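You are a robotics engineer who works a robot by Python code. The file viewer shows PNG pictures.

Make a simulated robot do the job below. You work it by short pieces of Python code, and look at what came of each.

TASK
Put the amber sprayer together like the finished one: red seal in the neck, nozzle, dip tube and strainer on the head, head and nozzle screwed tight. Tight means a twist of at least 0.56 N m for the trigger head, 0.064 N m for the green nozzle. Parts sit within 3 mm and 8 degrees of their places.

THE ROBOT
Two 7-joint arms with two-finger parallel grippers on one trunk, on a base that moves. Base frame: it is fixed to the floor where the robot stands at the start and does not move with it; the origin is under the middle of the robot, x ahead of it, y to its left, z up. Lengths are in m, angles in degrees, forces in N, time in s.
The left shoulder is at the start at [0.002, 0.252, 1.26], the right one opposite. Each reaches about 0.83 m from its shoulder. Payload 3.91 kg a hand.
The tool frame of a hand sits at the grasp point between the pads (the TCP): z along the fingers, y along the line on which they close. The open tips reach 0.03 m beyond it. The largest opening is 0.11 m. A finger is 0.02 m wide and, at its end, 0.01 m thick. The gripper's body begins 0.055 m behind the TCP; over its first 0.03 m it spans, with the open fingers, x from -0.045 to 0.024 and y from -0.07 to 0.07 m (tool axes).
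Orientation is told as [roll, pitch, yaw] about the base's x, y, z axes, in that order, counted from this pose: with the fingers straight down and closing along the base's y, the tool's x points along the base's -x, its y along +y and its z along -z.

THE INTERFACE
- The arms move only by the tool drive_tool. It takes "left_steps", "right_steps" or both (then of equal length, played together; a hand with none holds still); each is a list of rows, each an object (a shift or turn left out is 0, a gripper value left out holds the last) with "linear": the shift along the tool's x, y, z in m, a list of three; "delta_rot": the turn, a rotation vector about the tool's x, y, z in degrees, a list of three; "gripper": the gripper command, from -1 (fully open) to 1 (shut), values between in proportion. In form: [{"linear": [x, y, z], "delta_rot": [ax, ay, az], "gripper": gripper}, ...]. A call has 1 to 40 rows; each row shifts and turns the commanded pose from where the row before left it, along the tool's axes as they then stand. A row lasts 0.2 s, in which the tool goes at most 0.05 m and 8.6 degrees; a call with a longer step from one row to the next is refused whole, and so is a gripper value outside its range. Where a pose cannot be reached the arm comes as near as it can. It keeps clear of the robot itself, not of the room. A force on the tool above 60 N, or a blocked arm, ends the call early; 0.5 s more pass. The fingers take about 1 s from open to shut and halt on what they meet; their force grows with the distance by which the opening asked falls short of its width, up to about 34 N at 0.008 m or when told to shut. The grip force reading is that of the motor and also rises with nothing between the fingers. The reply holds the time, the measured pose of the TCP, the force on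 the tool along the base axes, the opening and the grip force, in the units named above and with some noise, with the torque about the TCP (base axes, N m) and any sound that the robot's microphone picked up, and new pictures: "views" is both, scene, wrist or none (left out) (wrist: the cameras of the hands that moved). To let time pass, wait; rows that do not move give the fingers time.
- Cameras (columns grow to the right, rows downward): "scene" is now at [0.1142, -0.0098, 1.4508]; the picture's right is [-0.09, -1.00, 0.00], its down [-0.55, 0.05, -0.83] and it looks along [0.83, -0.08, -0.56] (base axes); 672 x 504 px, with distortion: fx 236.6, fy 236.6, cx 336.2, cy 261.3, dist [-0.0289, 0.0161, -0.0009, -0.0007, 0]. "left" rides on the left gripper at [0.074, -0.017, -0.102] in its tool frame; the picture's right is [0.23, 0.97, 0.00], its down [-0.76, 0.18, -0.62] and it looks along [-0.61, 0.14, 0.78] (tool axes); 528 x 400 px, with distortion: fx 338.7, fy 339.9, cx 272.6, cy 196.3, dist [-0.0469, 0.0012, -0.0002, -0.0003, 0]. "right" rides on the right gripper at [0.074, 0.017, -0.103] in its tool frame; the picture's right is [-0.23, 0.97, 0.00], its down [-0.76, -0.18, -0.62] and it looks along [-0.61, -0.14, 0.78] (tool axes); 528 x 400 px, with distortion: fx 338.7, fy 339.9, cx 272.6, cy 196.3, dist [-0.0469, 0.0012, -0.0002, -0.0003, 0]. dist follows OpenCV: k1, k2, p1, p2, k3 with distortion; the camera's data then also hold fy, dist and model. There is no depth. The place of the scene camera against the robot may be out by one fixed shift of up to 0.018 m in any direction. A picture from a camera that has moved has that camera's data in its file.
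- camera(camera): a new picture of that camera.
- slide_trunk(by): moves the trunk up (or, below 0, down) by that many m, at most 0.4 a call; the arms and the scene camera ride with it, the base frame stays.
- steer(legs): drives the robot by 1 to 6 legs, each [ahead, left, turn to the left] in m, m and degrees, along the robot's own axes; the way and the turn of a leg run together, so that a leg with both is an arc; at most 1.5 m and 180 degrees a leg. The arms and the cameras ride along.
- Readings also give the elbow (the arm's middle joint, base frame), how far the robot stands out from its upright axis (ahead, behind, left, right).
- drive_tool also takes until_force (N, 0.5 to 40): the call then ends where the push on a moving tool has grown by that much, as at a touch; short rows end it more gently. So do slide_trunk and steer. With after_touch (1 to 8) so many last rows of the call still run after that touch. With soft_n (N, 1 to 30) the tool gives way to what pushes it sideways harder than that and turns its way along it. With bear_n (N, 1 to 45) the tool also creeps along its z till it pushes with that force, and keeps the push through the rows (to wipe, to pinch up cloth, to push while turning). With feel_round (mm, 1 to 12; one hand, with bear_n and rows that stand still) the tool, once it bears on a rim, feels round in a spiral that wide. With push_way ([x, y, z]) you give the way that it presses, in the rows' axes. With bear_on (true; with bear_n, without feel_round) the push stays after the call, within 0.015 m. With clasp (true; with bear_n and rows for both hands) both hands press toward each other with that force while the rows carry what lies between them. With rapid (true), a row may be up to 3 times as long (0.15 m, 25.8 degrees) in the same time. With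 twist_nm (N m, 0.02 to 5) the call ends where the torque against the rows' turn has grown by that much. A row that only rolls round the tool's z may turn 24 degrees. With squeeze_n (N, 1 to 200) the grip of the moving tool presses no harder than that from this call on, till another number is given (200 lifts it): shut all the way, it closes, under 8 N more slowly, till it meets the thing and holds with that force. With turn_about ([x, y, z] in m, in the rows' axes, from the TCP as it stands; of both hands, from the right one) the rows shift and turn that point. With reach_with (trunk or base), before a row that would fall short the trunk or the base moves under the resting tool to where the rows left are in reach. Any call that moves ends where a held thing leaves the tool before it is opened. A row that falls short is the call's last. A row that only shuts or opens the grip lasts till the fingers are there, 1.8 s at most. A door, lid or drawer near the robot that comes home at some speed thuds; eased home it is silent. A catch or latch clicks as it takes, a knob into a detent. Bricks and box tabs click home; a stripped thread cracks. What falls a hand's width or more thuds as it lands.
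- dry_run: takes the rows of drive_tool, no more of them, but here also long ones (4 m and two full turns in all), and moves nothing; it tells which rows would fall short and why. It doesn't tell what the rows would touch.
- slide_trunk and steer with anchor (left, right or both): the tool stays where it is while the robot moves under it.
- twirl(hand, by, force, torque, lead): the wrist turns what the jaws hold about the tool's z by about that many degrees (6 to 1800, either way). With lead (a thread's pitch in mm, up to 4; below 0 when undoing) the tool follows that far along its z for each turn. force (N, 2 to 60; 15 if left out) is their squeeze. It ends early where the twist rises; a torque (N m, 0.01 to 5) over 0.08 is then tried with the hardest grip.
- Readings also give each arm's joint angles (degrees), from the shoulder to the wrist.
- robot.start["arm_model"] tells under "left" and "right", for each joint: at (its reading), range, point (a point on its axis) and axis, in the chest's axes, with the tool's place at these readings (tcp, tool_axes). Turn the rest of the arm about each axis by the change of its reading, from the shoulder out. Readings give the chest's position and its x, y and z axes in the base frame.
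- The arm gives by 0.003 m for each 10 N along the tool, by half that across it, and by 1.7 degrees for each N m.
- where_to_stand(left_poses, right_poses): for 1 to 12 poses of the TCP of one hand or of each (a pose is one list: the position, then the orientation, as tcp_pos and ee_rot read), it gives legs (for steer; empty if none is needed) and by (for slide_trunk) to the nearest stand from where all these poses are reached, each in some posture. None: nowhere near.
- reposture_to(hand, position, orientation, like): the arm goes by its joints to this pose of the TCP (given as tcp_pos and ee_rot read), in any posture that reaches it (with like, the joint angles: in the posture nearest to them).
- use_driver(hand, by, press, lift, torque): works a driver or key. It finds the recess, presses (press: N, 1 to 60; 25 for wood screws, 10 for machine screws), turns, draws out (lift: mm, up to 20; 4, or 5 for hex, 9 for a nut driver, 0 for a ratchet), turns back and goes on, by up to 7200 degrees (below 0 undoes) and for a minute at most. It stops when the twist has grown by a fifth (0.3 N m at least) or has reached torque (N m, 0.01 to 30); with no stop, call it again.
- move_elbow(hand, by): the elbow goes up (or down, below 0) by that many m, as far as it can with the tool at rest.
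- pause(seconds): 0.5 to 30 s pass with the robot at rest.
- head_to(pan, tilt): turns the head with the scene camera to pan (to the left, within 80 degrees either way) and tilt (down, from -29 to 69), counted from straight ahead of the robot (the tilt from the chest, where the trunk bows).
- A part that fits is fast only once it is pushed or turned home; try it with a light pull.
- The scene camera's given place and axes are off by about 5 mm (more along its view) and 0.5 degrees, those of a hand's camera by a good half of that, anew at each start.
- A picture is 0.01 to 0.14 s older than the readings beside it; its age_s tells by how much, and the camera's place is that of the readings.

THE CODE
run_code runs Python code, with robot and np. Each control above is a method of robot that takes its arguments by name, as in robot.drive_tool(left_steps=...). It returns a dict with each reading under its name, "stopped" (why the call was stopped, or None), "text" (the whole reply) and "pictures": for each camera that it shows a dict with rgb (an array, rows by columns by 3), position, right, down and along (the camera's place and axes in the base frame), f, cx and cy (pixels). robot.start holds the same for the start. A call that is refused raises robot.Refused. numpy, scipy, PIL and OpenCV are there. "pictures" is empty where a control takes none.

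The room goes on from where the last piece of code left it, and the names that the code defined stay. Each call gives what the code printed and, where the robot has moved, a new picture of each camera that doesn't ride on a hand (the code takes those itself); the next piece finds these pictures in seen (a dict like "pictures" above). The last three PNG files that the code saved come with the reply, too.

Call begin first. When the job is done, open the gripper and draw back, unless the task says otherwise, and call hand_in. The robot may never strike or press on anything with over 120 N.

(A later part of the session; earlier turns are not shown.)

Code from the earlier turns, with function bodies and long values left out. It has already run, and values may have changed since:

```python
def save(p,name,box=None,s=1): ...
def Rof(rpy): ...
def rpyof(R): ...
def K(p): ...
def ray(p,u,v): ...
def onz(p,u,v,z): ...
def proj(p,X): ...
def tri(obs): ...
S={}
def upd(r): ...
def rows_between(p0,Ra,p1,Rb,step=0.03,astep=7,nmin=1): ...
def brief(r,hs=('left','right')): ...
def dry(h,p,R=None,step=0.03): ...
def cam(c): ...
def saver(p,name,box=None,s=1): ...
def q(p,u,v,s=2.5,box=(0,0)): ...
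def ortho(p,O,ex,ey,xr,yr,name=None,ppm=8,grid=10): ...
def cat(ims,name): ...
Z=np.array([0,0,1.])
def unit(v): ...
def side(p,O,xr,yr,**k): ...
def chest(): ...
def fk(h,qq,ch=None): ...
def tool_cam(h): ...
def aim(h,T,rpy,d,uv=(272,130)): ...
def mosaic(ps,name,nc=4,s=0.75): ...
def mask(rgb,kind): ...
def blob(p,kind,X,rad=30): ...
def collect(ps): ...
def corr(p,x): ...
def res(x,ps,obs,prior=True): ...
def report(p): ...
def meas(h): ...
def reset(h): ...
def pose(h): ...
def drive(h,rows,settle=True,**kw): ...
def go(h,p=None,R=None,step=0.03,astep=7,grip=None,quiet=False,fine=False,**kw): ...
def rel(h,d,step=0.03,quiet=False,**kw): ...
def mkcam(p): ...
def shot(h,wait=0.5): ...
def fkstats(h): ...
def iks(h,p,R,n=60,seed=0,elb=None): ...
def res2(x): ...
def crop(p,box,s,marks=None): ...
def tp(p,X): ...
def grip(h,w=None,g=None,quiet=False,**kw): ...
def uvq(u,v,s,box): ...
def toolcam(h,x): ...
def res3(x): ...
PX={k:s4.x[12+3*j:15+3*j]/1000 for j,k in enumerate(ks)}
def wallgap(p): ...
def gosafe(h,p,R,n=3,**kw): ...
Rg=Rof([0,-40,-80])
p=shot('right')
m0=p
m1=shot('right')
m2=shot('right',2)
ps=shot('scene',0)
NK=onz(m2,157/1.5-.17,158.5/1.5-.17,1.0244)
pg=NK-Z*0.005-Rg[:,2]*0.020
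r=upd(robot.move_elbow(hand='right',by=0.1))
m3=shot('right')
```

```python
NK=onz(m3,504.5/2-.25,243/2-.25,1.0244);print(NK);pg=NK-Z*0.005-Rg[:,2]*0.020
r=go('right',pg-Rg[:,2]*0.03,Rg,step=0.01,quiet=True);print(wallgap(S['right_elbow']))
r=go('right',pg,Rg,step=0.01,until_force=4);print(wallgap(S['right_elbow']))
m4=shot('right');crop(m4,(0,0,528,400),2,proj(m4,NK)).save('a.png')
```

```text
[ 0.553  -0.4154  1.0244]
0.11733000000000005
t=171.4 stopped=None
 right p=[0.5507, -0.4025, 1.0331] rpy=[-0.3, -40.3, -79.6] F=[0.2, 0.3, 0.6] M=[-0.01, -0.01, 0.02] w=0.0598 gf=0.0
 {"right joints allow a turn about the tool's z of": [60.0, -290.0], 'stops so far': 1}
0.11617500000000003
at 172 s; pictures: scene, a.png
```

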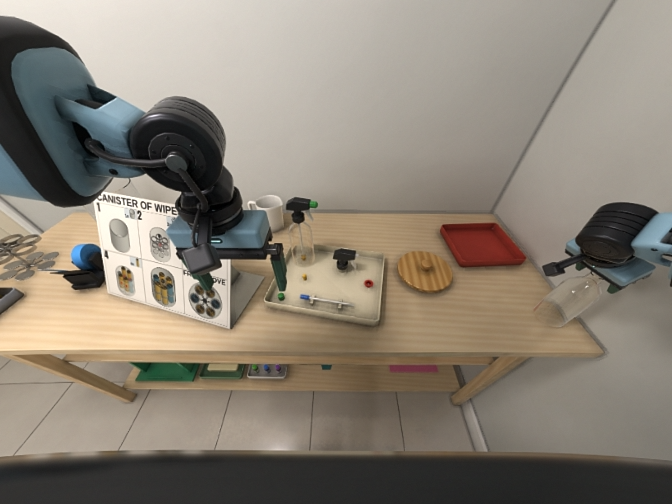

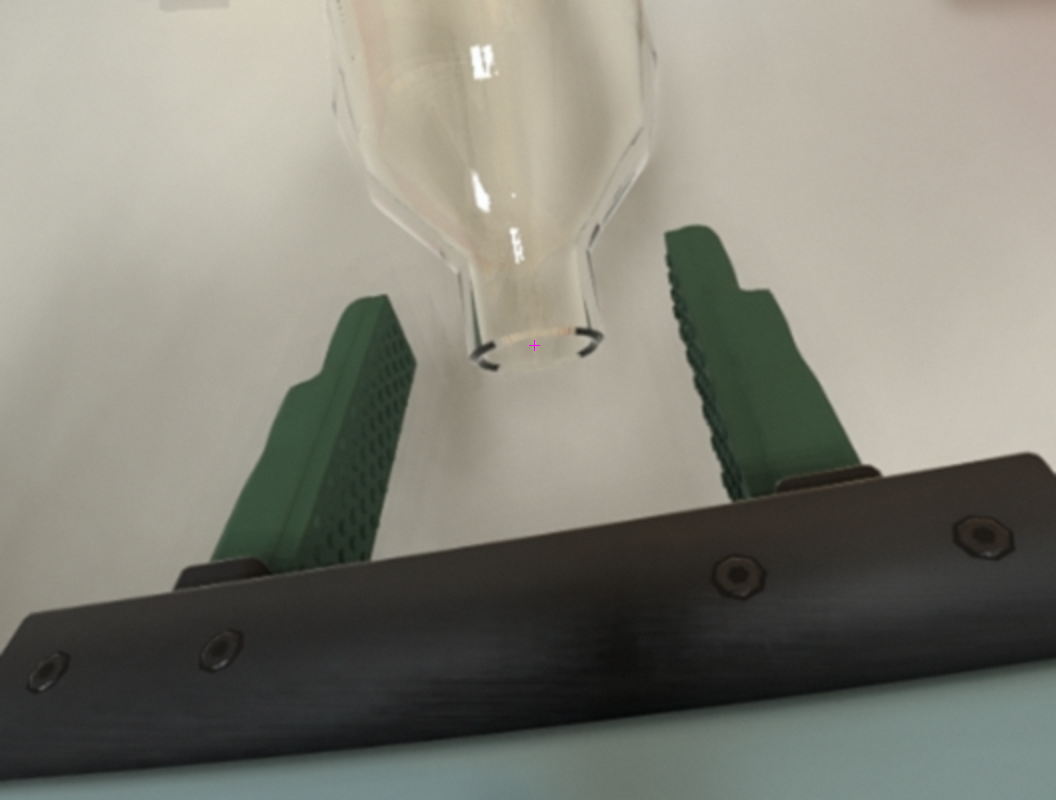

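```python
grip('right',0.036,quiet=True)
grip('right',g=1,squeeze_n=20)
r=rel('right',[0,0.01,0.03],step=0.01)
r=upd(robot.pause(seconds=1));brief(r,('right',))
m5=shot('right');save(m5,'a.png',None,2)
```

```text
t=173.3 stopped=None
 right p=[0.5506, -0.4018, 1.0348] rpy=[-0.2, -40.5, -79.4] F=[0.3, -0.3, 2.3] M=[-0.02, 0.08, -0.01] w=0.0275 gf=20.0
 {'left_mean force': [0.03, 0.1, -0.12], 'right_mean force': [0.2, -0.02, 1.59], "right joints allow a turn about the tool's z of": [60.0, -290.0], 'stops so far': 1}
t=174.5 stopped=None
 right p=[0.5504, -0.3916, 1.0639] rpy=[-0.1, -40.3, -79.5] F=[-0.5, 0.0, -2.5] M=[0.0, -0.01, 0.02] w=0.0274 gf=19.9
 {"right joints allow a turn about the tool's z of": [60.0, -280.0], 'stops so far': 1}
t=175.5 stopped=None
 right p=[0.5519, -0.3928, 1.0636] rpy=[-0.2, -40.4, -79.6] F=[-0.2, -0.1, -2.2] M=[0.04, -0.02, 0.01] w=0.0274 gf=20.1
 {'left_mean force': [0.03, 0.0, -0.05], 'right_mean force': [-0.25, -0.04, -2.05], 'stops so far': 1}
at 176 s; pictures: scene, a.png
```

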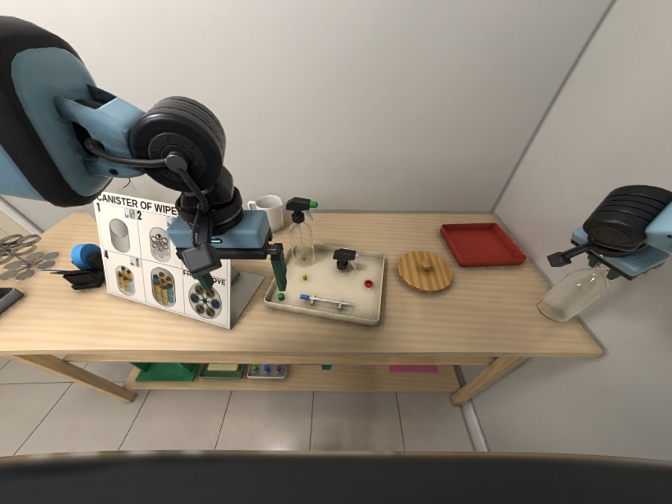

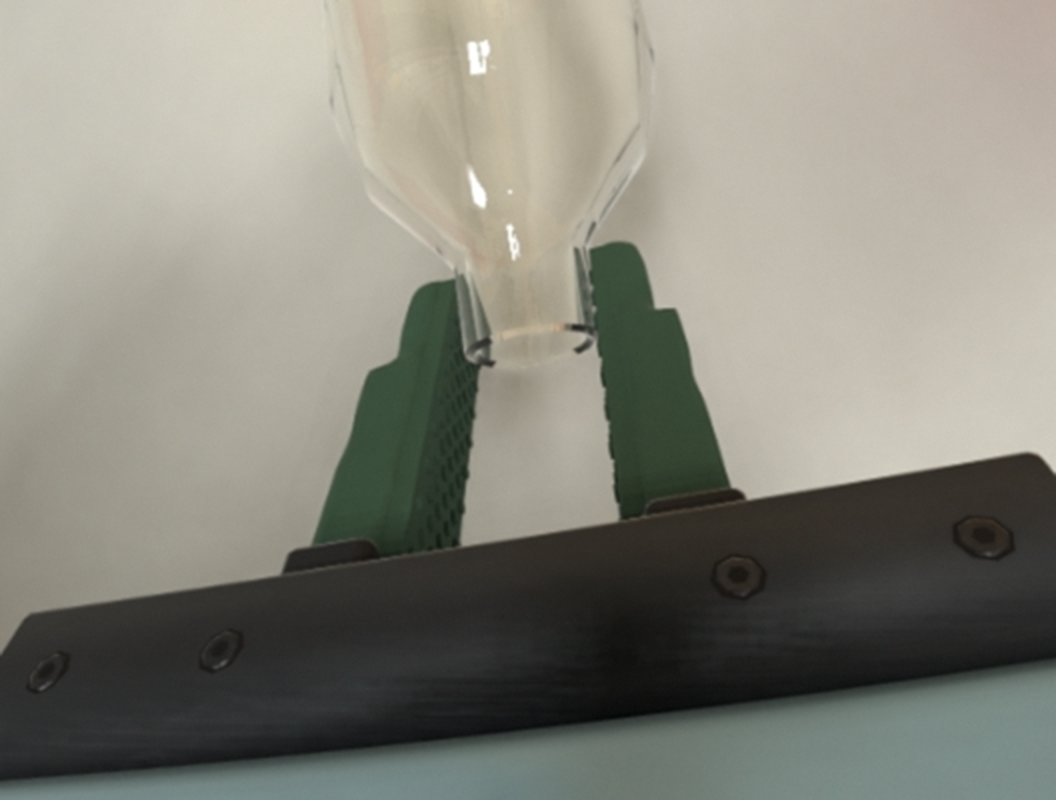

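```python
Rb=Rof([0,-40.2,-40]);BT=np.array([0.585,-0.09,1.0244])
pb_=BT-Z*0.005-Rb[:,2]*0.020
r=go('right',[0.555,-0.3,1.064],[0,-40.2,-65],step=0.015,astep=3,quiet=True);print(wallgap(S['right_elbow']))
r=go('right',pb_+Z*0.02,Rb,step=0.015,astep=3);print(wallgap(S['right_elbow']))
m6=shot('right');save(m6,'a.png',None,2)
```

```text
0.12162000000000006
t=181.1 stopped=None
 right p=[0.5762, -0.0804, 1.0545] rpy=[0.1, -40.2, -39.9] F=[0.2, -0.3, -2.0] M=[0.0, 0.03, -0.01] w=0.0274 gf=20.2
 {"right joints allow a turn about the tool's z of": [80.0, -310.0], 'stops so far': 1}
0.214434
at 182 s; pictures: scene, a.png
```

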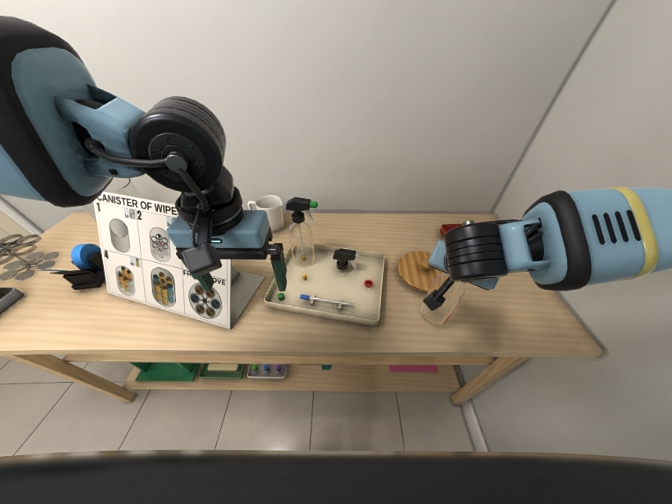

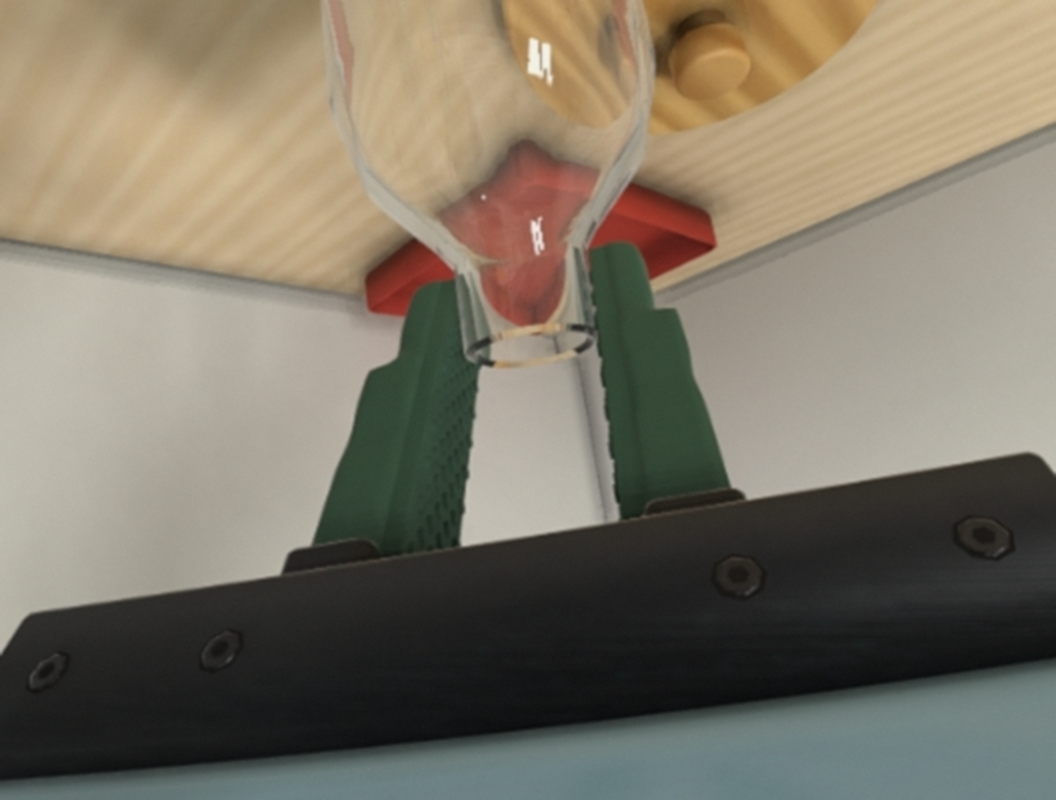

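```python
def mf(h,t=1.0):
    r=upd(robot.pause(seconds=t));return np.array(r[h+'_mean force'])
rel('right',[0,0,-0.014],step=0.005,quiet=True)
r=rel('right',[0,0,-0.012],step=0.001,until_force=2.5);print(mf('right'))
```

```text
t=184.6 stopped=stopped in row 8 (right hand): the force on the tool changed by as much as was asked; the commanded pose now lies on the row's line, as far along as the tool got
 right p=[0.5764, -0.0822, 1.0356] rpy=[0.1, -40.3, -39.9] F=[-0.9, -0.6, -2.6] M=[0.02, 0.03, 0.0] w=0.0274 gf=20.1
 {"right joints allow a turn about the tool's z of": [80.0, -310.0], 'stops so far': 1, 'stopped in row 8 (right hand)': "the force on the tool changed by as much as was asked; the commanded pose now lies on the row's line, as far along as the tool got"}
[ 0.    0.28 -2.04]
at 186 s; pictures: scene
```

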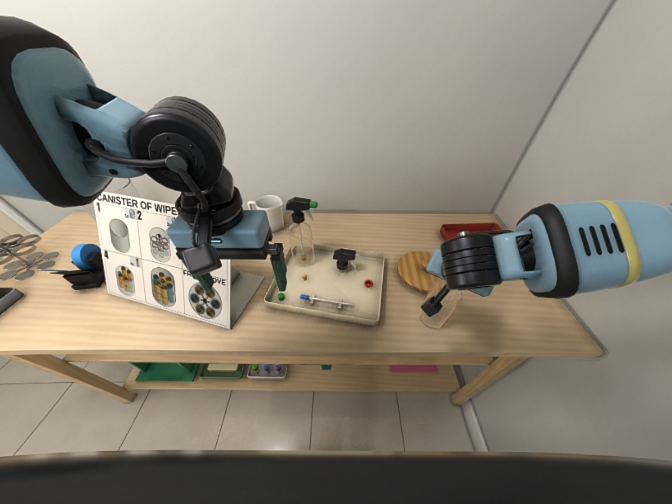

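```python
for i in range(4):
    rel('right',[0,0,-0.0005],quiet=True);f=mf('right',0.6);print(f)
    if f[2]>-0.5: break
grip('right',0.05)
r=rel('right',-Rb[:,2]*0.06,step=0.015)
go('right',[0.555,-0.085,1.11],[0,0,-6],quiet=True,grip=-1);n1=shot('right')
go('right',[0.575,-0.12,1.11],[0,0,70],quiet=True);n2=shot('right');print(S['right_elbow'])
cat([crop(n1,(0,0,528,400),1.5,proj(n1,BT)),crop(n2,(0,0,528,400),1.5,proj(n2,BT))],'a.png')
```

```text
[-0.05 -0.24 -2.08]
[-0.03  0.   -2.52]
[-0.29  0.04 -2.26]
[ 0.05  0.47 -0.79]
t=189.8 stopped=None
 right p=[0.5754, -0.0819, 1.0338] rpy=[0.1, -40.3, -39.9] F=[-0.5, -0.4, -0.1] M=[0.0, -0.02, 0.03] w=0.0497 gf=0.0
 {'left_mean force': [-0.34, 0.01, -0.03], 'right_mean force': [-0.16, 0.22, -0.22], "right joints allow a turn about the tool's z of": [80.0, -310.0], 'stops so far': 1}
t=191.1 stopped=None
 right p=[0.5454, -0.0563, 1.0797] rpy=[0.2, -40.5, -39.9] F=[0.6, 0.7, -0.6] M=[0.0, -0.01, 0.0] w=0.0497 gf=0.0
 {"right joints allow a turn about the tool's z of": [60.0, -310.0], 'stops so far': 1}
[0.3352, -0.3148, 1.306]
at 197 s; pictures: scene, a.png
```

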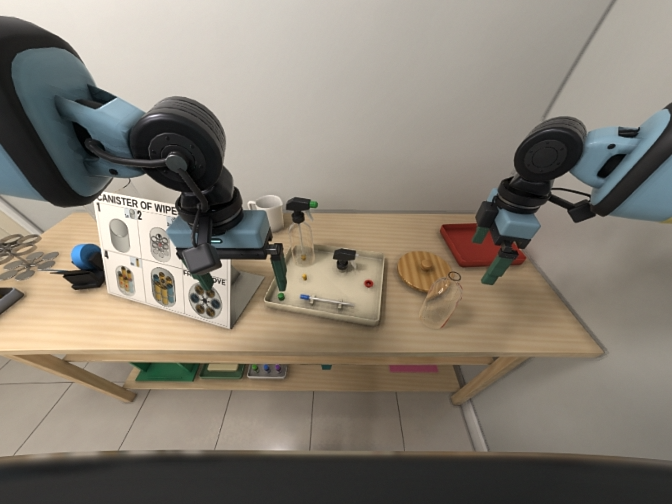

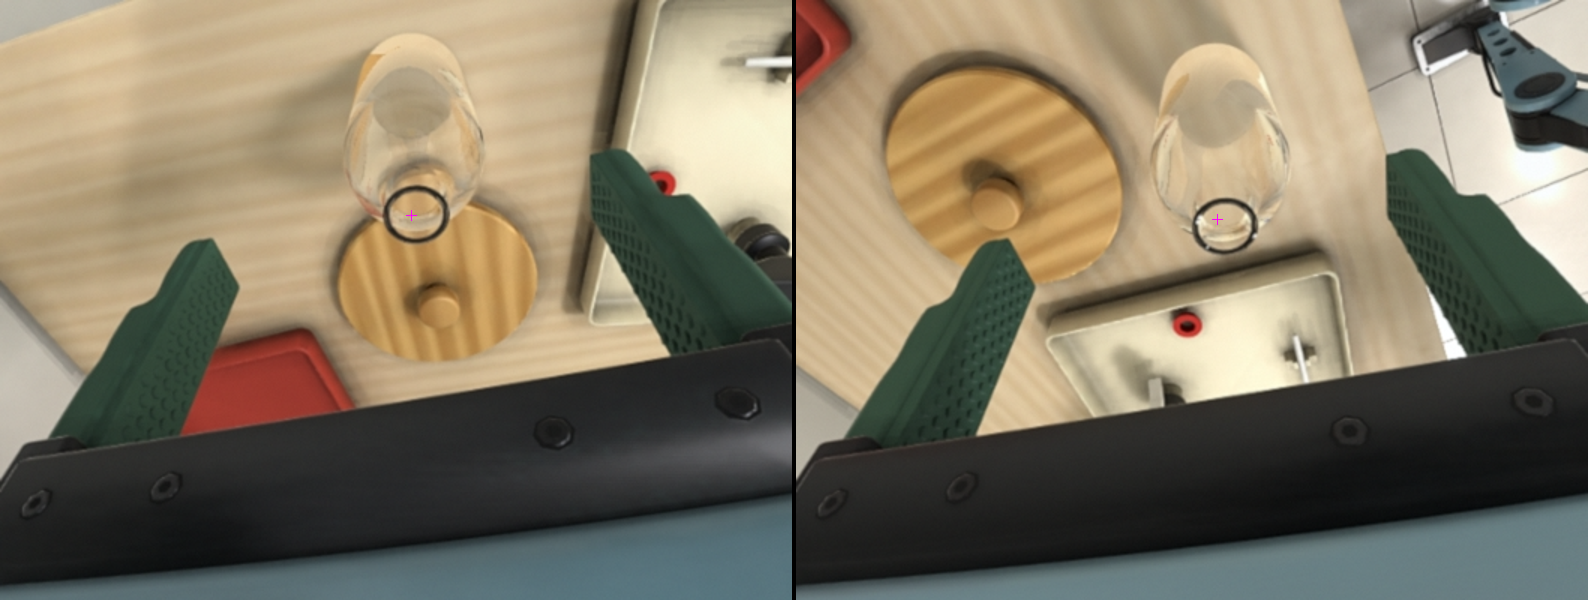

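```python
from scipy.optimize import minimize
from scipy.ndimage import map_coordinates,gaussian_filter
th=np.linspace(0,2*np.pi,90,endpoint=False)
def circ(c,r,ax=Z):
    ax=unit(ax);a=unit(np.cross(ax,[0.3,1,0.1]));b=np.cross(ax,a)
    return np.array(c)+r*(np.outer(np.cos(th),a)+np.outer(np.sin(th),b))
def ringfit(ps,c0,z=None,r0=0.0125):
    x=np.r_[np.array(c0)*1000,r0*1000]
    for sg in(3,1.5,0.7):
        gs=[gaussian_filter(p['rgb'].astype(float).mean(2),sg) for p in ps]
        def f(x):
            c=x[:3]/1000
            if z is not None:c=np.r_[c[:2],z]
            return sum(map_coordinates(g,proj(p,circ(c,x[3]/1000))[:,::-1].T,order=1).mean() for p,g in zip(ps,gs))
        x=minimize(f,x,method='Nelder-Mead',options=dict(initial_simplex=np.vstack([x,x+np.eye(4)*0.7]),xatol=0.01,fatol=0.001)).x
    if z is not None:x[2]=z*1000
    return x[:3]/1000,x[3]/1000
c0,_=tri([q(n1,416,214,1.5),q(n2,1225-796,226,1.5)]);print(c0,_)
BT,rr=ringfit([n1,n2],c0);print(BT,rr,ringfit([n1],c0,BT[2]),ringfit([n2],c0,BT[2]))
go('right',[0.62,0.03,1.1],[0,0,20],quiet=True)
r=upd(robot.steer(legs=[[0.06,0.0,0]]));reset('left');reset('right');brief(r);print(r['robot x, y, heading'],r['stands out'])
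go('right',[0.695,0.06,0.94],[0,0,-6],quiet=True,grip=0);s1=shot('right')
go('right',[0.705,0.05,0.93],[0,0,70],quiet=True);s2_=shot('right');print(S['right_elbow'])
cat([crop(s1,(0,0,528,400),1.5,proj(s1,PX['red'])),crop(s2_,(0,0,528,400),1.5,proj(s2_,PX['red']))],'a.png')
```

```text
[ 0.5828 -0.0875  1.0285] [0.0, 0.0]
[ 0.5831 -0.0877  1.0289] 0.012437593029584882 (array([ 0.583 , -0.0877,  1.0289]), np.float64(0.012404010357056152)) (array([ 0.5833, -0.0876,  1.0289]), np.float64(0.012474460466136641))
t=200.4 stopped=None
 left p=[0.5787, 0.3238, 1.1501] rpy=[0.2, -0.1, -6.0] F=[-0.5, -0.9, 0.0] M=[0.0, -0.03, -0.01] w=0.11 gf=0.0
 right p=[0.6774, 0.0248, 1.0994] rpy=[-0.2, -0.1, 20.1] F=[0.2, 1.2, -0.3] M=[0.04, -0.02, -0.02] w=0.1097 gf=0.1
 {'stops so far': 1}
[0.2259, 0.1943, -6.0] [0.518, 0.28, 0.517, 0.455]
[0.512, -0.1696, 1.2188]
at 206 s; pictures: scene, a.png
```

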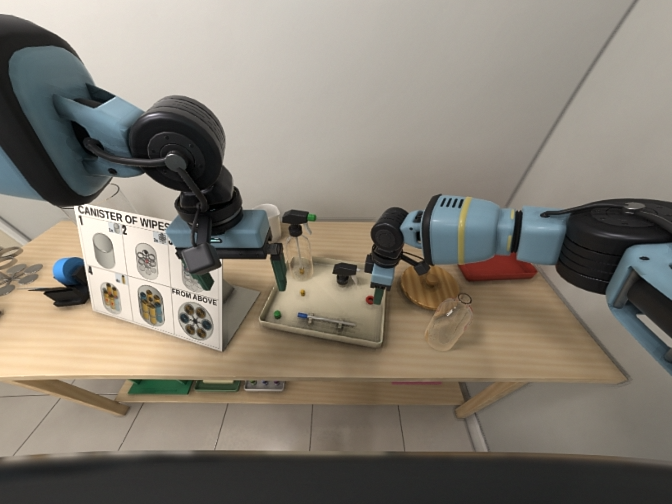

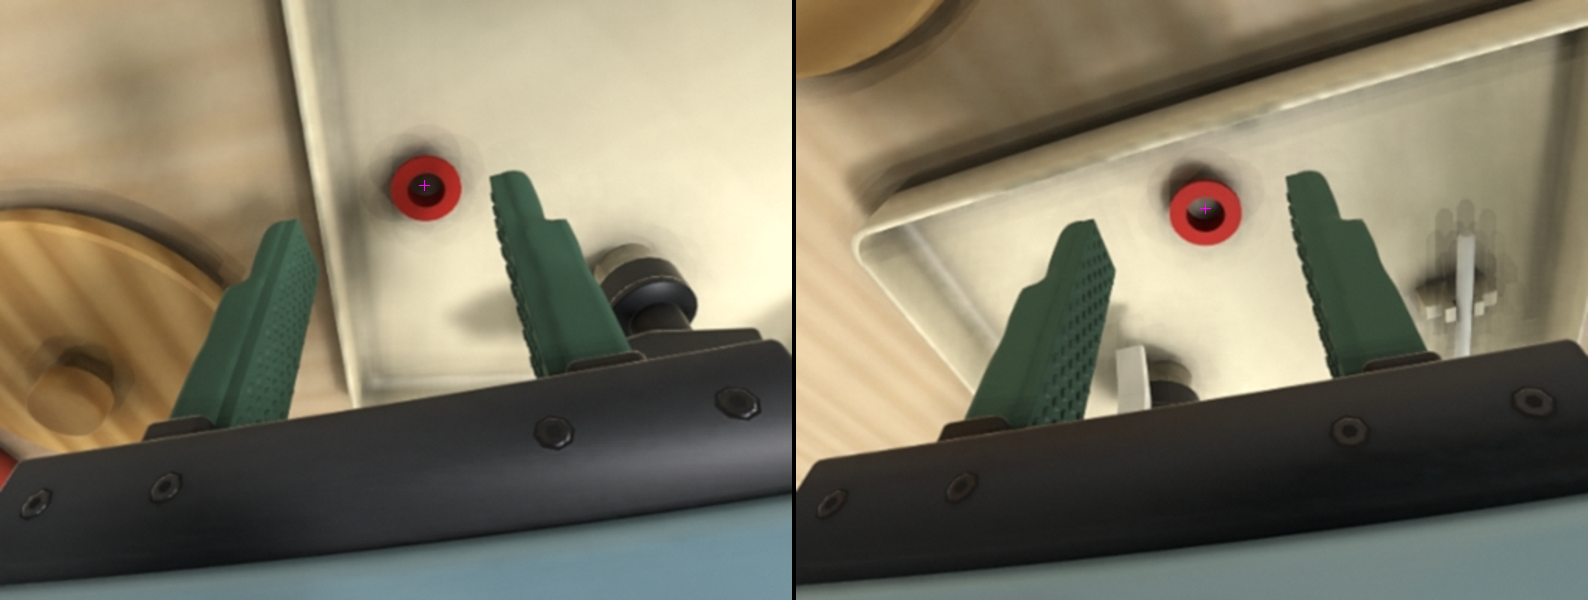

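```python
def edgefit(ps,c0,r0,feat,z=None,ax=Z,sg_list=(2,1,0.6),sel=None):
    # maximise the inside-minus-outside contrast of feat along a circle
    x=np.r_[np.array(c0)*1000,r0*1000]
    for sg in sg_list:
        gs=[gaussian_filter(feat(p['rgb'].astype(float)),sg) for p in ps]
        def f(x):
            c=x[:3]/1000
            if z is not None:c=np.r_[c[:2],z]
            t=0
            for p,g in zip(ps,gs):
                t+=(map_coordinates(g,proj(p,circ(c,x[3]/1000+0.0004,ax))[:,::-1].T,order=1)-map_coordinates(g,proj(p,circ(c,x[3]/1000-0.0004,ax))[:,::-1].T,order=1)).mean()
            return t
        x=minimize(f,x,method='Nelder-Mead',options=dict(initial_simplex=np.vstack([x,x+np.eye(4)*0.5]),xatol=0.01,fatol=0.001)).x
    if z is not None:x[2]=z*1000
    return x[:3]/1000,x[3]/1000
redf=lambda f:f[...,0]-f[...,1]
SE,rs=edgefit([s1,s2_],PX['red']+[0,0,.003],0.0135,redf);print(SE,rs)
print(edgefit([s1,s2_],SE,0.007,lambda f:-redf(f)))
go('right',[0.70,0.10,0.93],[0,0,70],quiet=True,grip=1,squeeze_n=10)
go('right',[0.70,0.115,0.892],[0,0,70],quiet=True,fine=True)
r=rel('right',[0,0,-0.02],step=0.001,until_force=3)
for i in range(5):
    f=mf('right',0.6);print(f,pose('right')[0],S['right_tcp_pos'],fk('right',S['right_joint angles'])[0])
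    if f[2]>3:break
    rel('right',[0,0,-0.0005],quiet=True)
rel('right',[0,0,0.03],quiet=True)
```

```text
[0.711  0.0653 0.8657] 0.013582602159725184
(array([0.7111, 0.0653, 0.8661]), np.float64(0.007144220933876344))
t=211.7 stopped=stopped in row 10 (right hand): the force on the tool changed by as much as was asked; the commanded pose now lies on the row's line, as far along as the tool got
 right p=[0.6989, 0.1147, 0.8847] rpy=[-0.3, 0.2, 70.4] F=[0.3, 0.9, 0.4] M=[-0.01, 0.0, 0.03] w=0.0 gf=23.5
 {"right joints allow a turn about the tool's z of": [180.0, -160.0], 'stops so far': 1, 'stopped in row 10 (right hand)': "the force on the tool changed by as much as was asked; the commanded pose now lies on the row's line, as far along as the tool got"}
[-0.32 -0.13 -0.12] [0.6995 0.1157 0.885 ] [0.6994, 0.115, 0.8858] [0.6996 0.1147 0.8858]
[ 0.01  0.17 -0.02] [0.6995 0.1154 0.8849] [0.6981, 0.1153, 0.8857] [0.6999 0.1145 0.885 ]
[0.08 0.41 0.44] [0.6996 0.1155 0.8845] [0.6987, 0.1157, 0.8851] [0.6996 0.1154 0.8842]
[-0.17  0.12 -0.05] [0.6996 0.1156 0.8842] [0.6987, 0.1157, 0.8851] [0.6996 0.1154 0.8842]
[ 2.13 -0.47  2.48] [0.6995 0.1157 0.8839] [0.6985, 0.1158, 0.885] [0.6995 0.115  0.8843]
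at 218 s; pictures: scene
```

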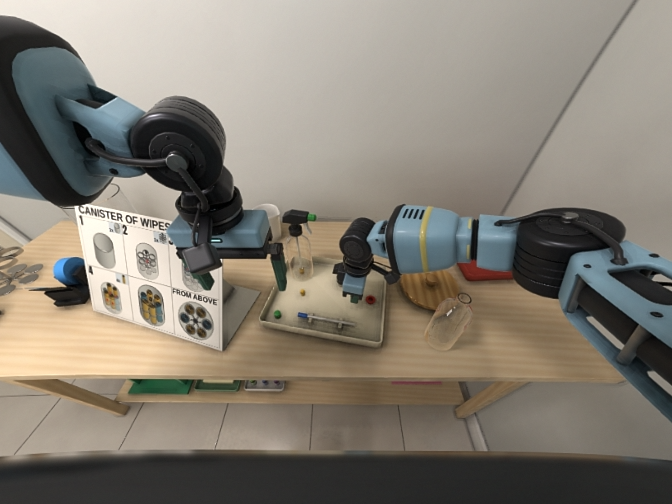

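```python
grip('right',0.035,quiet=True)
go('right',[SE[0],SE[1],0.93],[0,0,10],quiet=True,fine=True)
go('right',[SE[0],SE[1],0.90],[0,0,10],quiet=True,step=0.01,fine=True)
p=shot('right');c,_=edgefit([p],SE,0.0136,redf,z=SE[2]);print(c-SE)
r=go('right',[c[0],c[1],0.8907],[0,0,10],step=0.003,fine=True)
grip('right',g=1,squeeze_n=12)
g1=shot('right');zg=pose('right')[0][2]
rel('right',[0,0,0.04],step=0.01)
g2=shot('right');cat([crop(g1,(200,100,330,220),6),crop(g2,(200,100,330,220),6)],'a.png')
```

```text
[-0.0001  0.0003  0.    ]
t=226.1 stopped=None
 right p=[0.7094, 0.0664, 0.8916] rpy=[0.1, -0.2, 10.1] F=[0.0, 0.9, 0.2] M=[0.02, 0.0, 0.01] w=0.035 gf=0.0
 {"right joints allow a turn about the tool's z of": [130.0, -210.0], 'stops so far': 1}
t=227.4 stopped=None
 right p=[0.7095, 0.0665, 0.8917] rpy=[0.1, -0.2, 10.1] F=[-0.2, -0.2, 0.0] M=[0.02, 0.0, -0.01] w=0.0254 gf=9.1
 {'left_mean force': [0.11, 0.04, 0.2], 'right_mean force': [-0.08, 0.11, 0.09], "right joints allow a turn about the tool's z of": [130.0, -210.0], 'stops so far': 1}
t=229.1 stopped=None
 right p=[0.7094, 0.0646, 0.931] rpy=[0.0, -0.4, 10.2] F=[-0.6, -1.1, 0.3] M=[0.04, 0.01, 0.01] w=0.0254 gf=9.6
 {"right joints allow a turn about the tool's z of": [130.0, -210.0], 'stops so far': 1}
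at 230 s; pictures: scene, a.png
```

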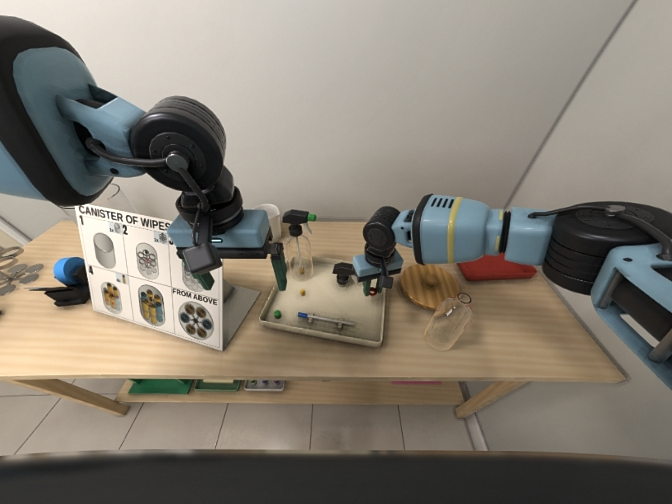

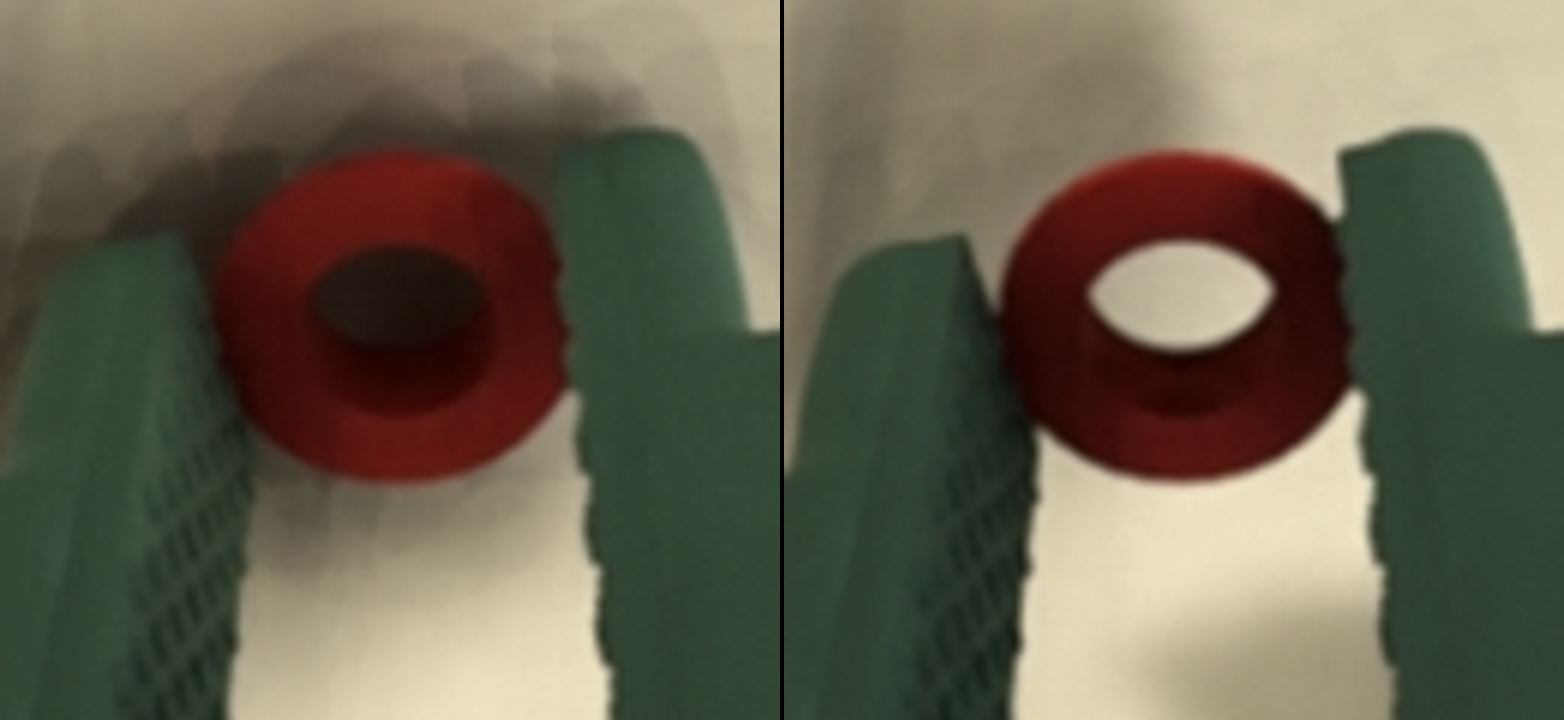

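```python
t,R=g1['tool'];c,_=edgefit([g1],SE,0.0136,redf,z=SE[2]);SEt=R.T@(c-t);print('seal top in tool',SEt)
go('right',[0.70,0.05,1.12],[0,0,10],quiet=True)
Rs=Rof([0,0,10])
gosafe('right',BT-Rs@SEt+[-0.02,0,0.06],Rs,2)
n3=shot('right');print(ringfit([n3],BT,BT[2]))
p,R=aim('left',BT+Z*0.005,[0,-55,-70],0.26);print(p,p-0.19*R[:,2])
go('left',p,R);l1=shot('left')
cat([crop(n3,(0,0,528,400),1.5,proj(n3,BT)),crop(l1,(0,0,528,400),1.5,proj(l1,BT))],'a.png')
```

```text
seal top in tool [ 0.0003 -0.0001  0.025 ]
t=235.0 stopped=None
 right p=[0.563, -0.0876, 1.1138] rpy=[-0.1, 0.1, 10.1] F=[-0.1, -0.3, -0.4] M=[0.0, -0.02, -0.02] w=0.0254 gf=10.2
 {"right joints allow a turn about the tool's z of": [120.0, -220.0], 'stops so far': 1}
 elbow [0.3766, -0.3314, 1.3124] gap 0.157 [111.2, 56.1, -99.4, 121.0, 98.4, -88.4, 48.0]
(array([ 0.5824, -0.0885,  1.0289]), np.float64(0.012370231443364734))
[0.5296 0.0314 1.072 ] [0.4764 0.1777 1.181 ]
t=239.0 stopped=None
 left p=[0.5319, 0.0312, 1.0727] rpy=[0.0, -54.9, -70.0] F=[0.3, 0.2, 0.2] M=[0.0, -0.01, 0.03] w=0.11 gf=0.0
 {"left joints allow a turn about the tool's z of": [90.0, -240.0], 'stops so far': 1}
at 240 s; pictures: scene, a.png
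```

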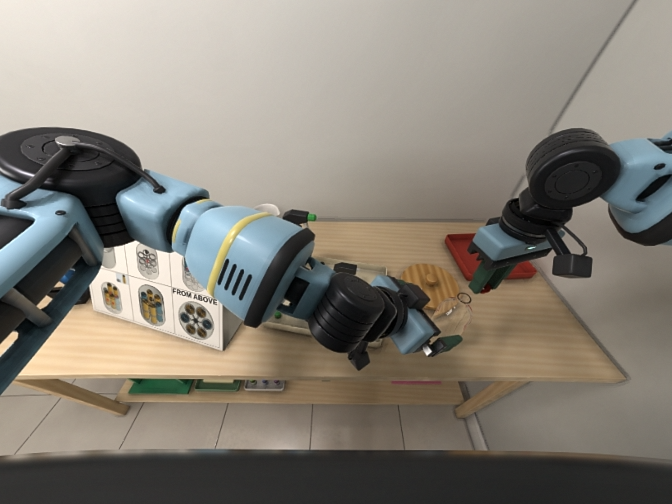

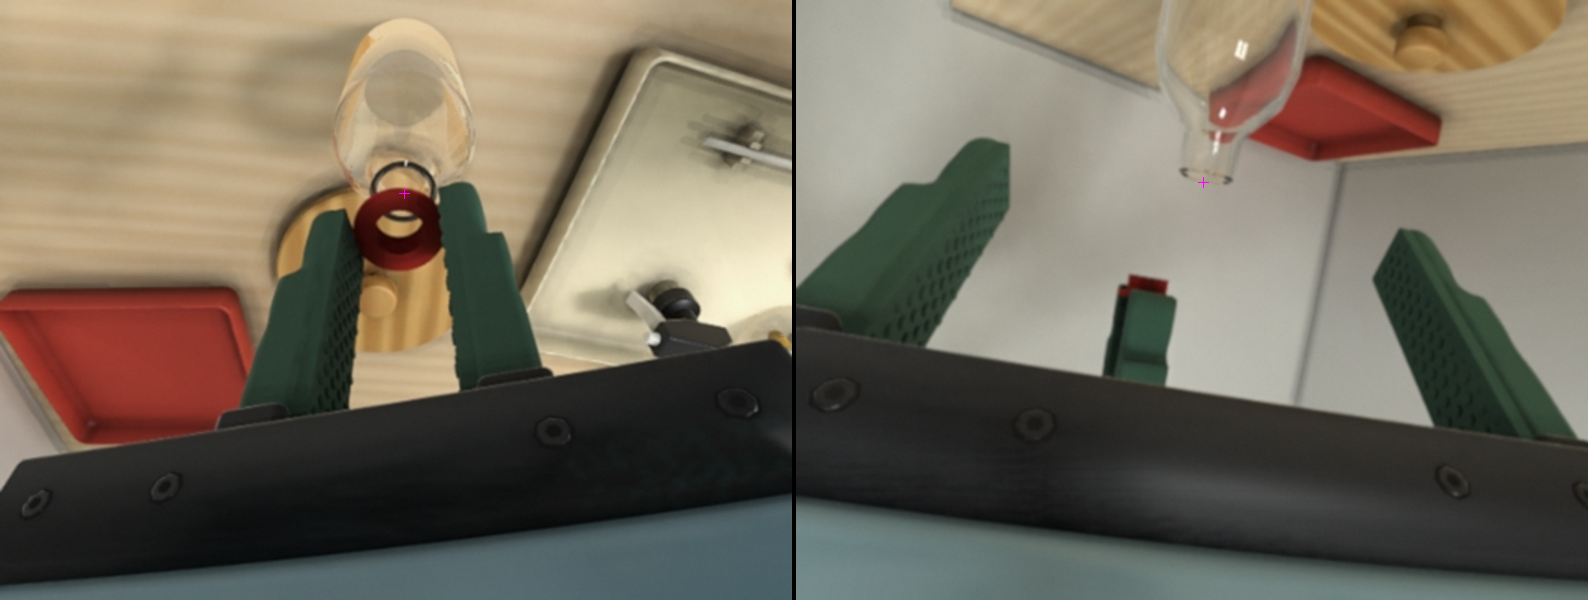

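```python
cl_,_=ringfit([l1,n3,n1,n2],BT-Z*0.002);print(cl_,tri([q(l1,1206-796,176,1.5),q(n3,404,190,1.5)]))
BT=cl_
go('right',BT-Rs@SEt+[0,0,0.022],Rs,step=0.01,fine=True)
l2=shot('left');n4=shot('right')
print(ringfit([n4],BT,BT[2]))
cat([side(l2,BT,(-30,30),(-25,35),ppm=12,grid=5),crop(n4,(210,80,330,200),6,proj(n4,BT))],'a.png')
```

```text
[ 0.583  -0.0878  1.0288] (array([ 0.5835, -0.088 ,  1.0254]), [0.0002, 0.0002])
t=241.9 stopped=None
 right p=[0.5821, -0.087, 1.0757] rpy=[0.4, -0.1, 10.1] F=[0.3, -0.3, 0.2] M=[-0.03, -0.03, -0.04] w=0.0254 gf=9.7
 {"right joints allow a turn about the tool's z of": [120.0, -220.0], 'stops so far': 1}
(array([ 0.5864, -0.0899,  1.0288]), np.float64(0.016514288752305057))
at 243 s; pictures: scene, a.png
```

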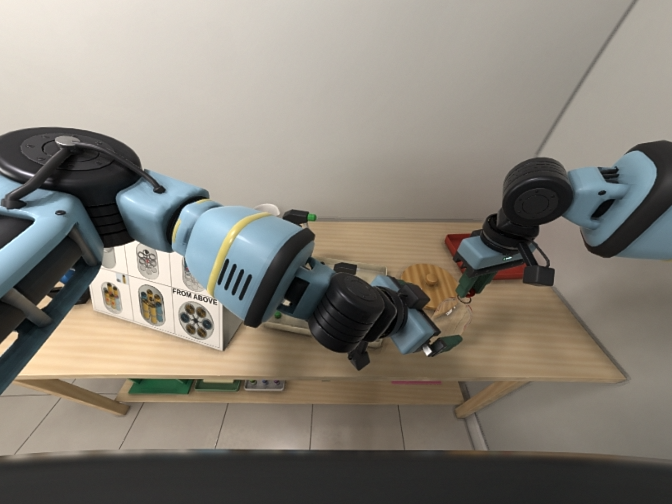

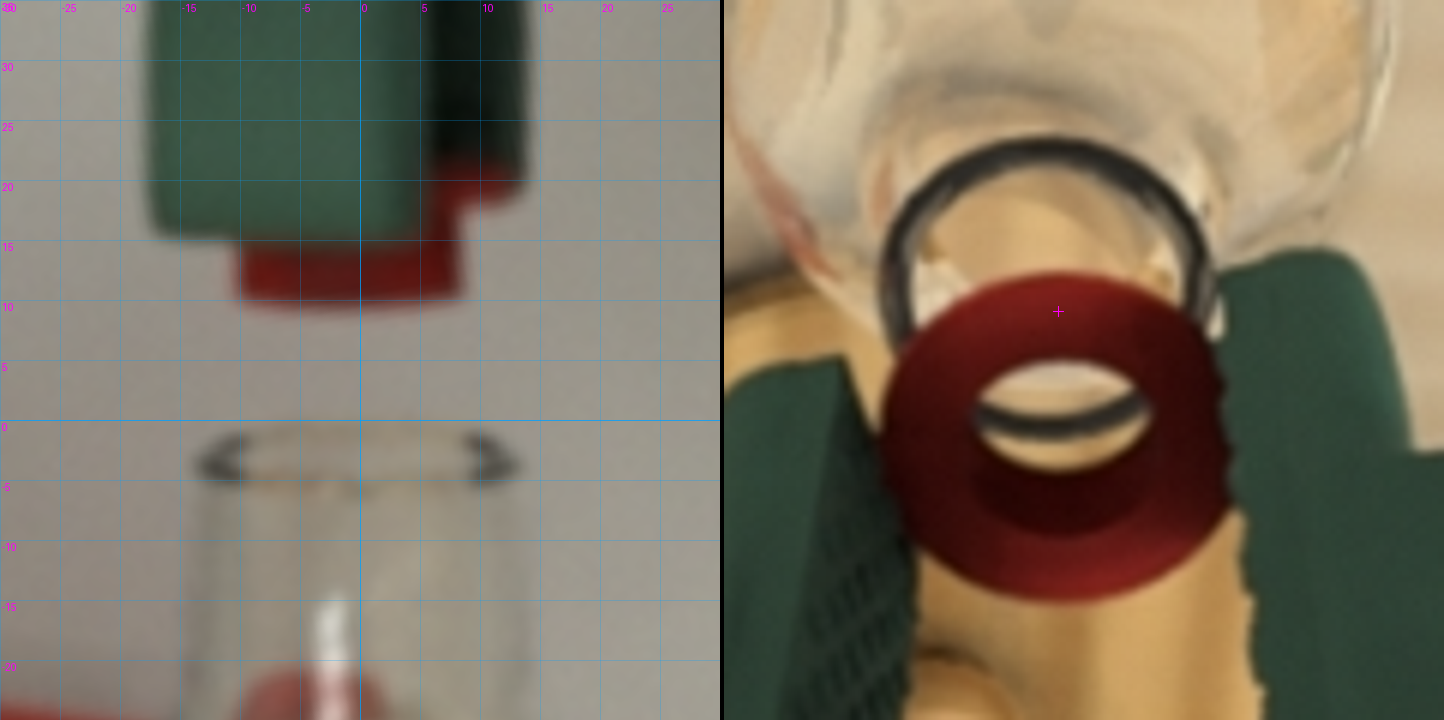

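```python
c=onz(*q(n4,1047-724,288,6,(210,80)),1.026);print(c)
t,R=pose('right');cur=t+R@SEt;print(cur)
ex=np.array([-0.94,-0.34,0]);ey=np.array([0.34,-0.94,0])
d=ex*0.0007+ey*((c-cur)@ey);print(d,(c-cur)@ex)
rel('right',d+[0,0,-0.009],step=0.003,quiet=True)
l3=shot('left')
r=rel('right',[0,0,-0.018],step=0.001,until_force=4)
print(mf('right'),pose('right')[0])
l4=shot('left');n5=shot('right')
cat([side(l3,BT,(-25,25),(-25,25),ppm=11,grid=5),side(l4,BT,(-25,25),(-25,25),ppm=11,grid=5),crop(n5,(210,90,320,200),5)],'a.png')
```

```text
[ 0.5823 -0.0887  1.026 ]
[ 0.5831 -0.0876  1.0507]
[-0.0004 -0.001   0.    ] 0.0011615100627631405
t=248.0 stopped=stopped in row 15 (right hand): the force on the tool changed by as much as was asked; the commanded pose now lies on the row's line, as far along as the tool got
 right p=[0.5814, -0.0862, 1.0568] rpy=[0.3, -0.2, 10.2] F=[0.1, 0.5, -0.7] M=[-0.01, -0.02, -0.03] w=0.0254 gf=9.3
 {"right joints allow a turn about the tool's z of": [120.0, -210.0], 'stops so far': 1, 'stopped in row 15 (right hand)': "the force on the tool changed by as much as was asked; the commanded pose now lies on the row's line, as far along as the tool got"}
[ 0.18  0.06 -0.21] [ 0.5825 -0.0873  1.0572]
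at 250 s; pictures: scene, a.png
```

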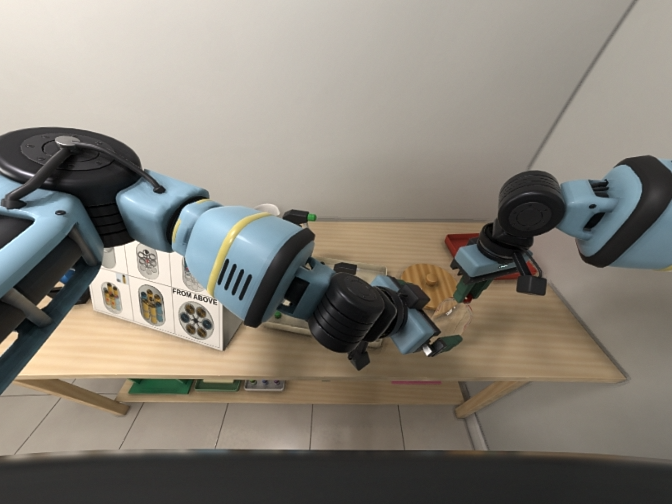

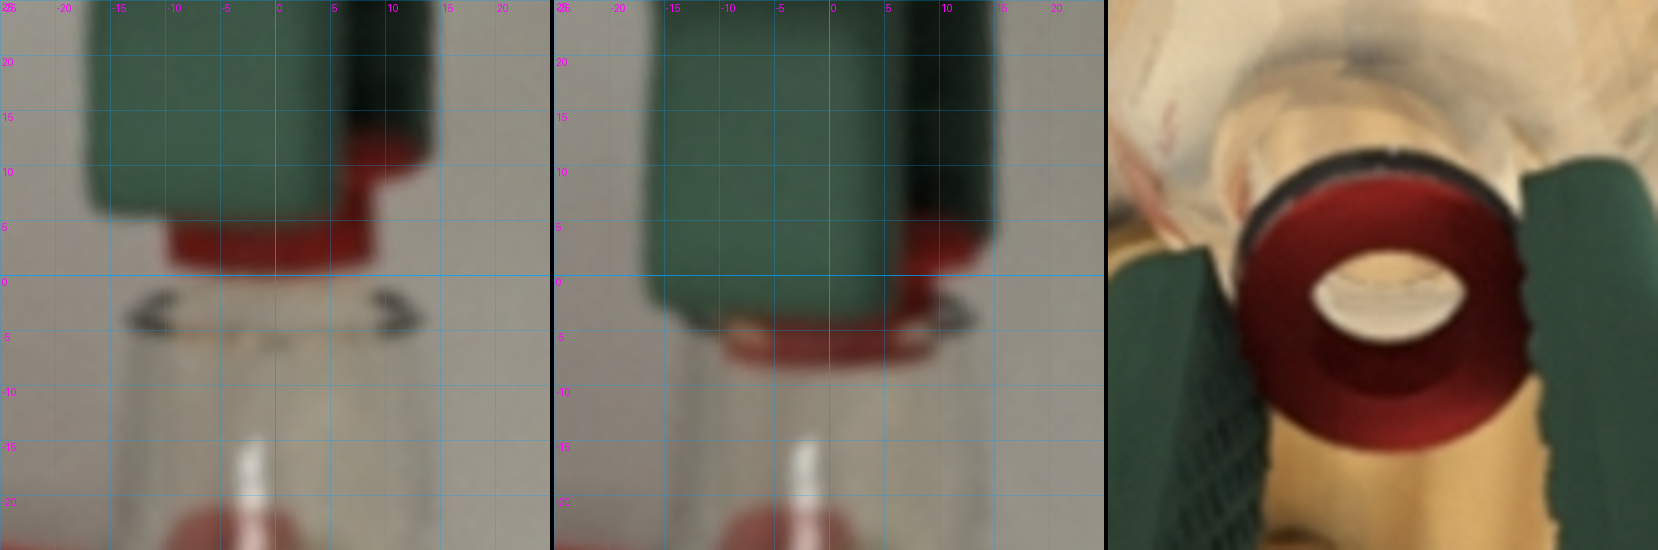

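```python
for i in range(4):
    rel('right',[0,0,-0.0005],quiet=True);f=mf('right',0.6);print(f,pose('right')[0])
    if f[2]>1.5: break
grip('right',0.036)
rel('right',[0,0,0.02],step=0.005,quiet=True)
l4=shot('left');n5=shot('right')
cat([side(l4,BT,(-25,25),(-25,25),ppm=11,grid=5),crop(n5,(210,70,320,180),5)],'a.png')
```

```text
[-0.16 -0.11  0.13] [ 0.5828 -0.0877  1.0565]
[-0.23 -0.04 -0.32] [ 0.5829 -0.0879  1.0562]
[-0.38  0.09 -0.14] [ 0.5829 -0.0879  1.0557]
[ 0.41 -0.24  2.54] [ 0.5828 -0.088   1.0552]
t=254.9 stopped=None
 right p=[0.5821, -0.0885, 1.0545] rpy=[0.2, -0.4, 9.7] F=[0.5, -0.7, 0.0] M=[0.0, -0.01, 0.0] w=0.0357 gf=0.1
 {'left_mean force': [-0.27, 0.21, -0.1], 'right_mean force': [-0.23, 0.36, 0.81], "right joints allow a turn about the tool's z of": [120.0, -220.0], 'stops so far': 1}
at 257 s; pictures: scene, a.png
```

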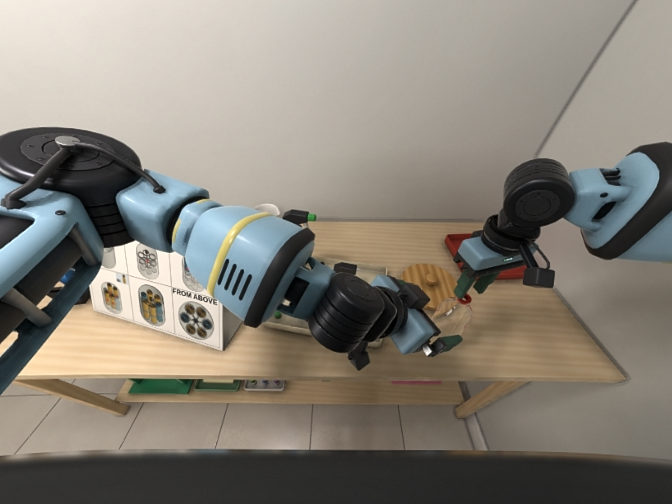

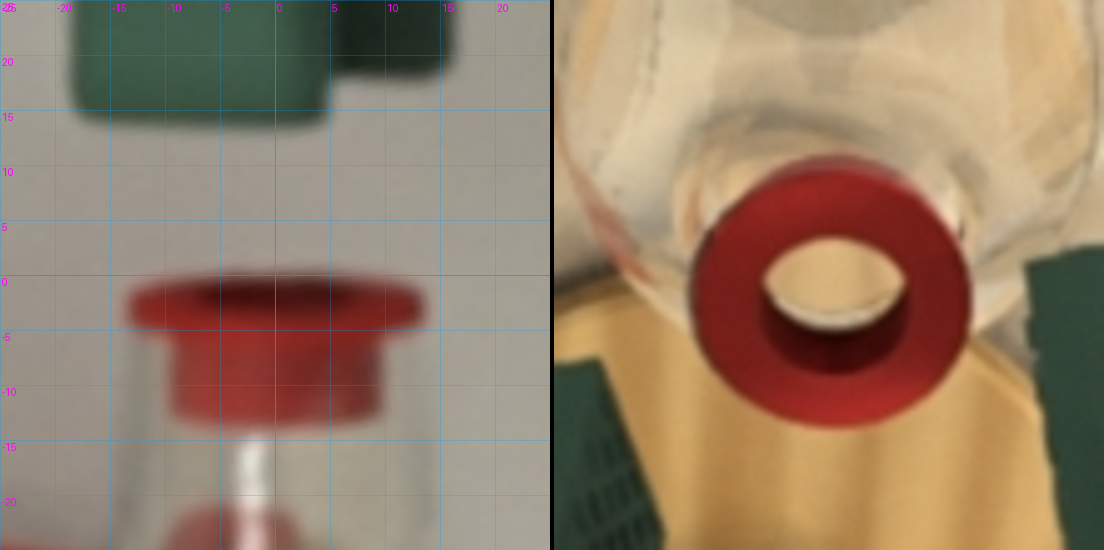

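```python
def press(h,d,fmax,step=0.0005,nmax=20,verbose=True,f0=None):
    d=unit(d);f0=np.zeros(3) if f0 is None else f0
    for i in range(nmax):
        r=rel(h,d*step,quiet=True);f=mf(h,0.5)-f0
        if verbose: print(i,'push',round(-f@d,2),'F',f.round(1),'p',(pose(h)[0]*1000).round(1),S[h+'_ee_rot'],{k:v for k,v in r.items() if 'sound' in k or 'click' in k} or '')
        if -f@d>fmax: break
    return f
grip('right',0.008,quiet=True)
rel('right',[0,0,-0.014],step=0.004,quiet=True)
press('right',-Z,10,step=0.001,nmax=10)
l4=shot('left')
rel('right',[0,0,0.03],step=0.005,quiet=True)
l5=shot('left');n5=shot('right')
cat([side(l4,BT,(-25,25),(-25,25),ppm=11,grid=5),side(l5,BT,(-25,25),(-25,25),ppm=11,grid=5)],'a.png')
```

```text
0 push -0.37 F [-0.  -0.1 -0.4] p [ 582.8  -87.7 1060.2] [0.2, -0.4, 9.7] 
1 push 0.07 F [-0.4 -0.2  0.1] p [ 582.8  -87.7 1059.1] [0.2, -0.4, 9.7] 
2 push 0.06 F [0.2 0.4 0.1] p [ 582.9  -87.6 1058.2] [0.2, -0.4, 9.7] 
3 push 1.22 F [0.1 0.1 1.2] p [ 582.9  -87.5 1057.3] [0.2, -0.4, 9.7] 
4 push 2.76 F [-0.2 -0.2  2.8] p [ 582.9  -87.5 1056.6] [0.2, -0.4, 9.7] 
5 push 5.06 F [-0.3  0.   5.1] p [ 582.9  -87.6 1056.1] [0.2, -0.4, 9.7] 
6 push 7.25 F [-0.6 -0.9  7.2] p [ 582.9  -87.6 1055.6] [0.2, -0.4, 9.7] 
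7 push 9.81 F [-0.4 -1.   9.8] p [ 581.6  -87.2 1056.8] [-0.1, -0.6, 9.6] 
8 push 11.93 F [-0.6 -1.  11.9] p [ 581.7  -86.9 1056.4] [-0.1, -0.6, 9.6]
at 271 s; pictures: scene, a.png
```

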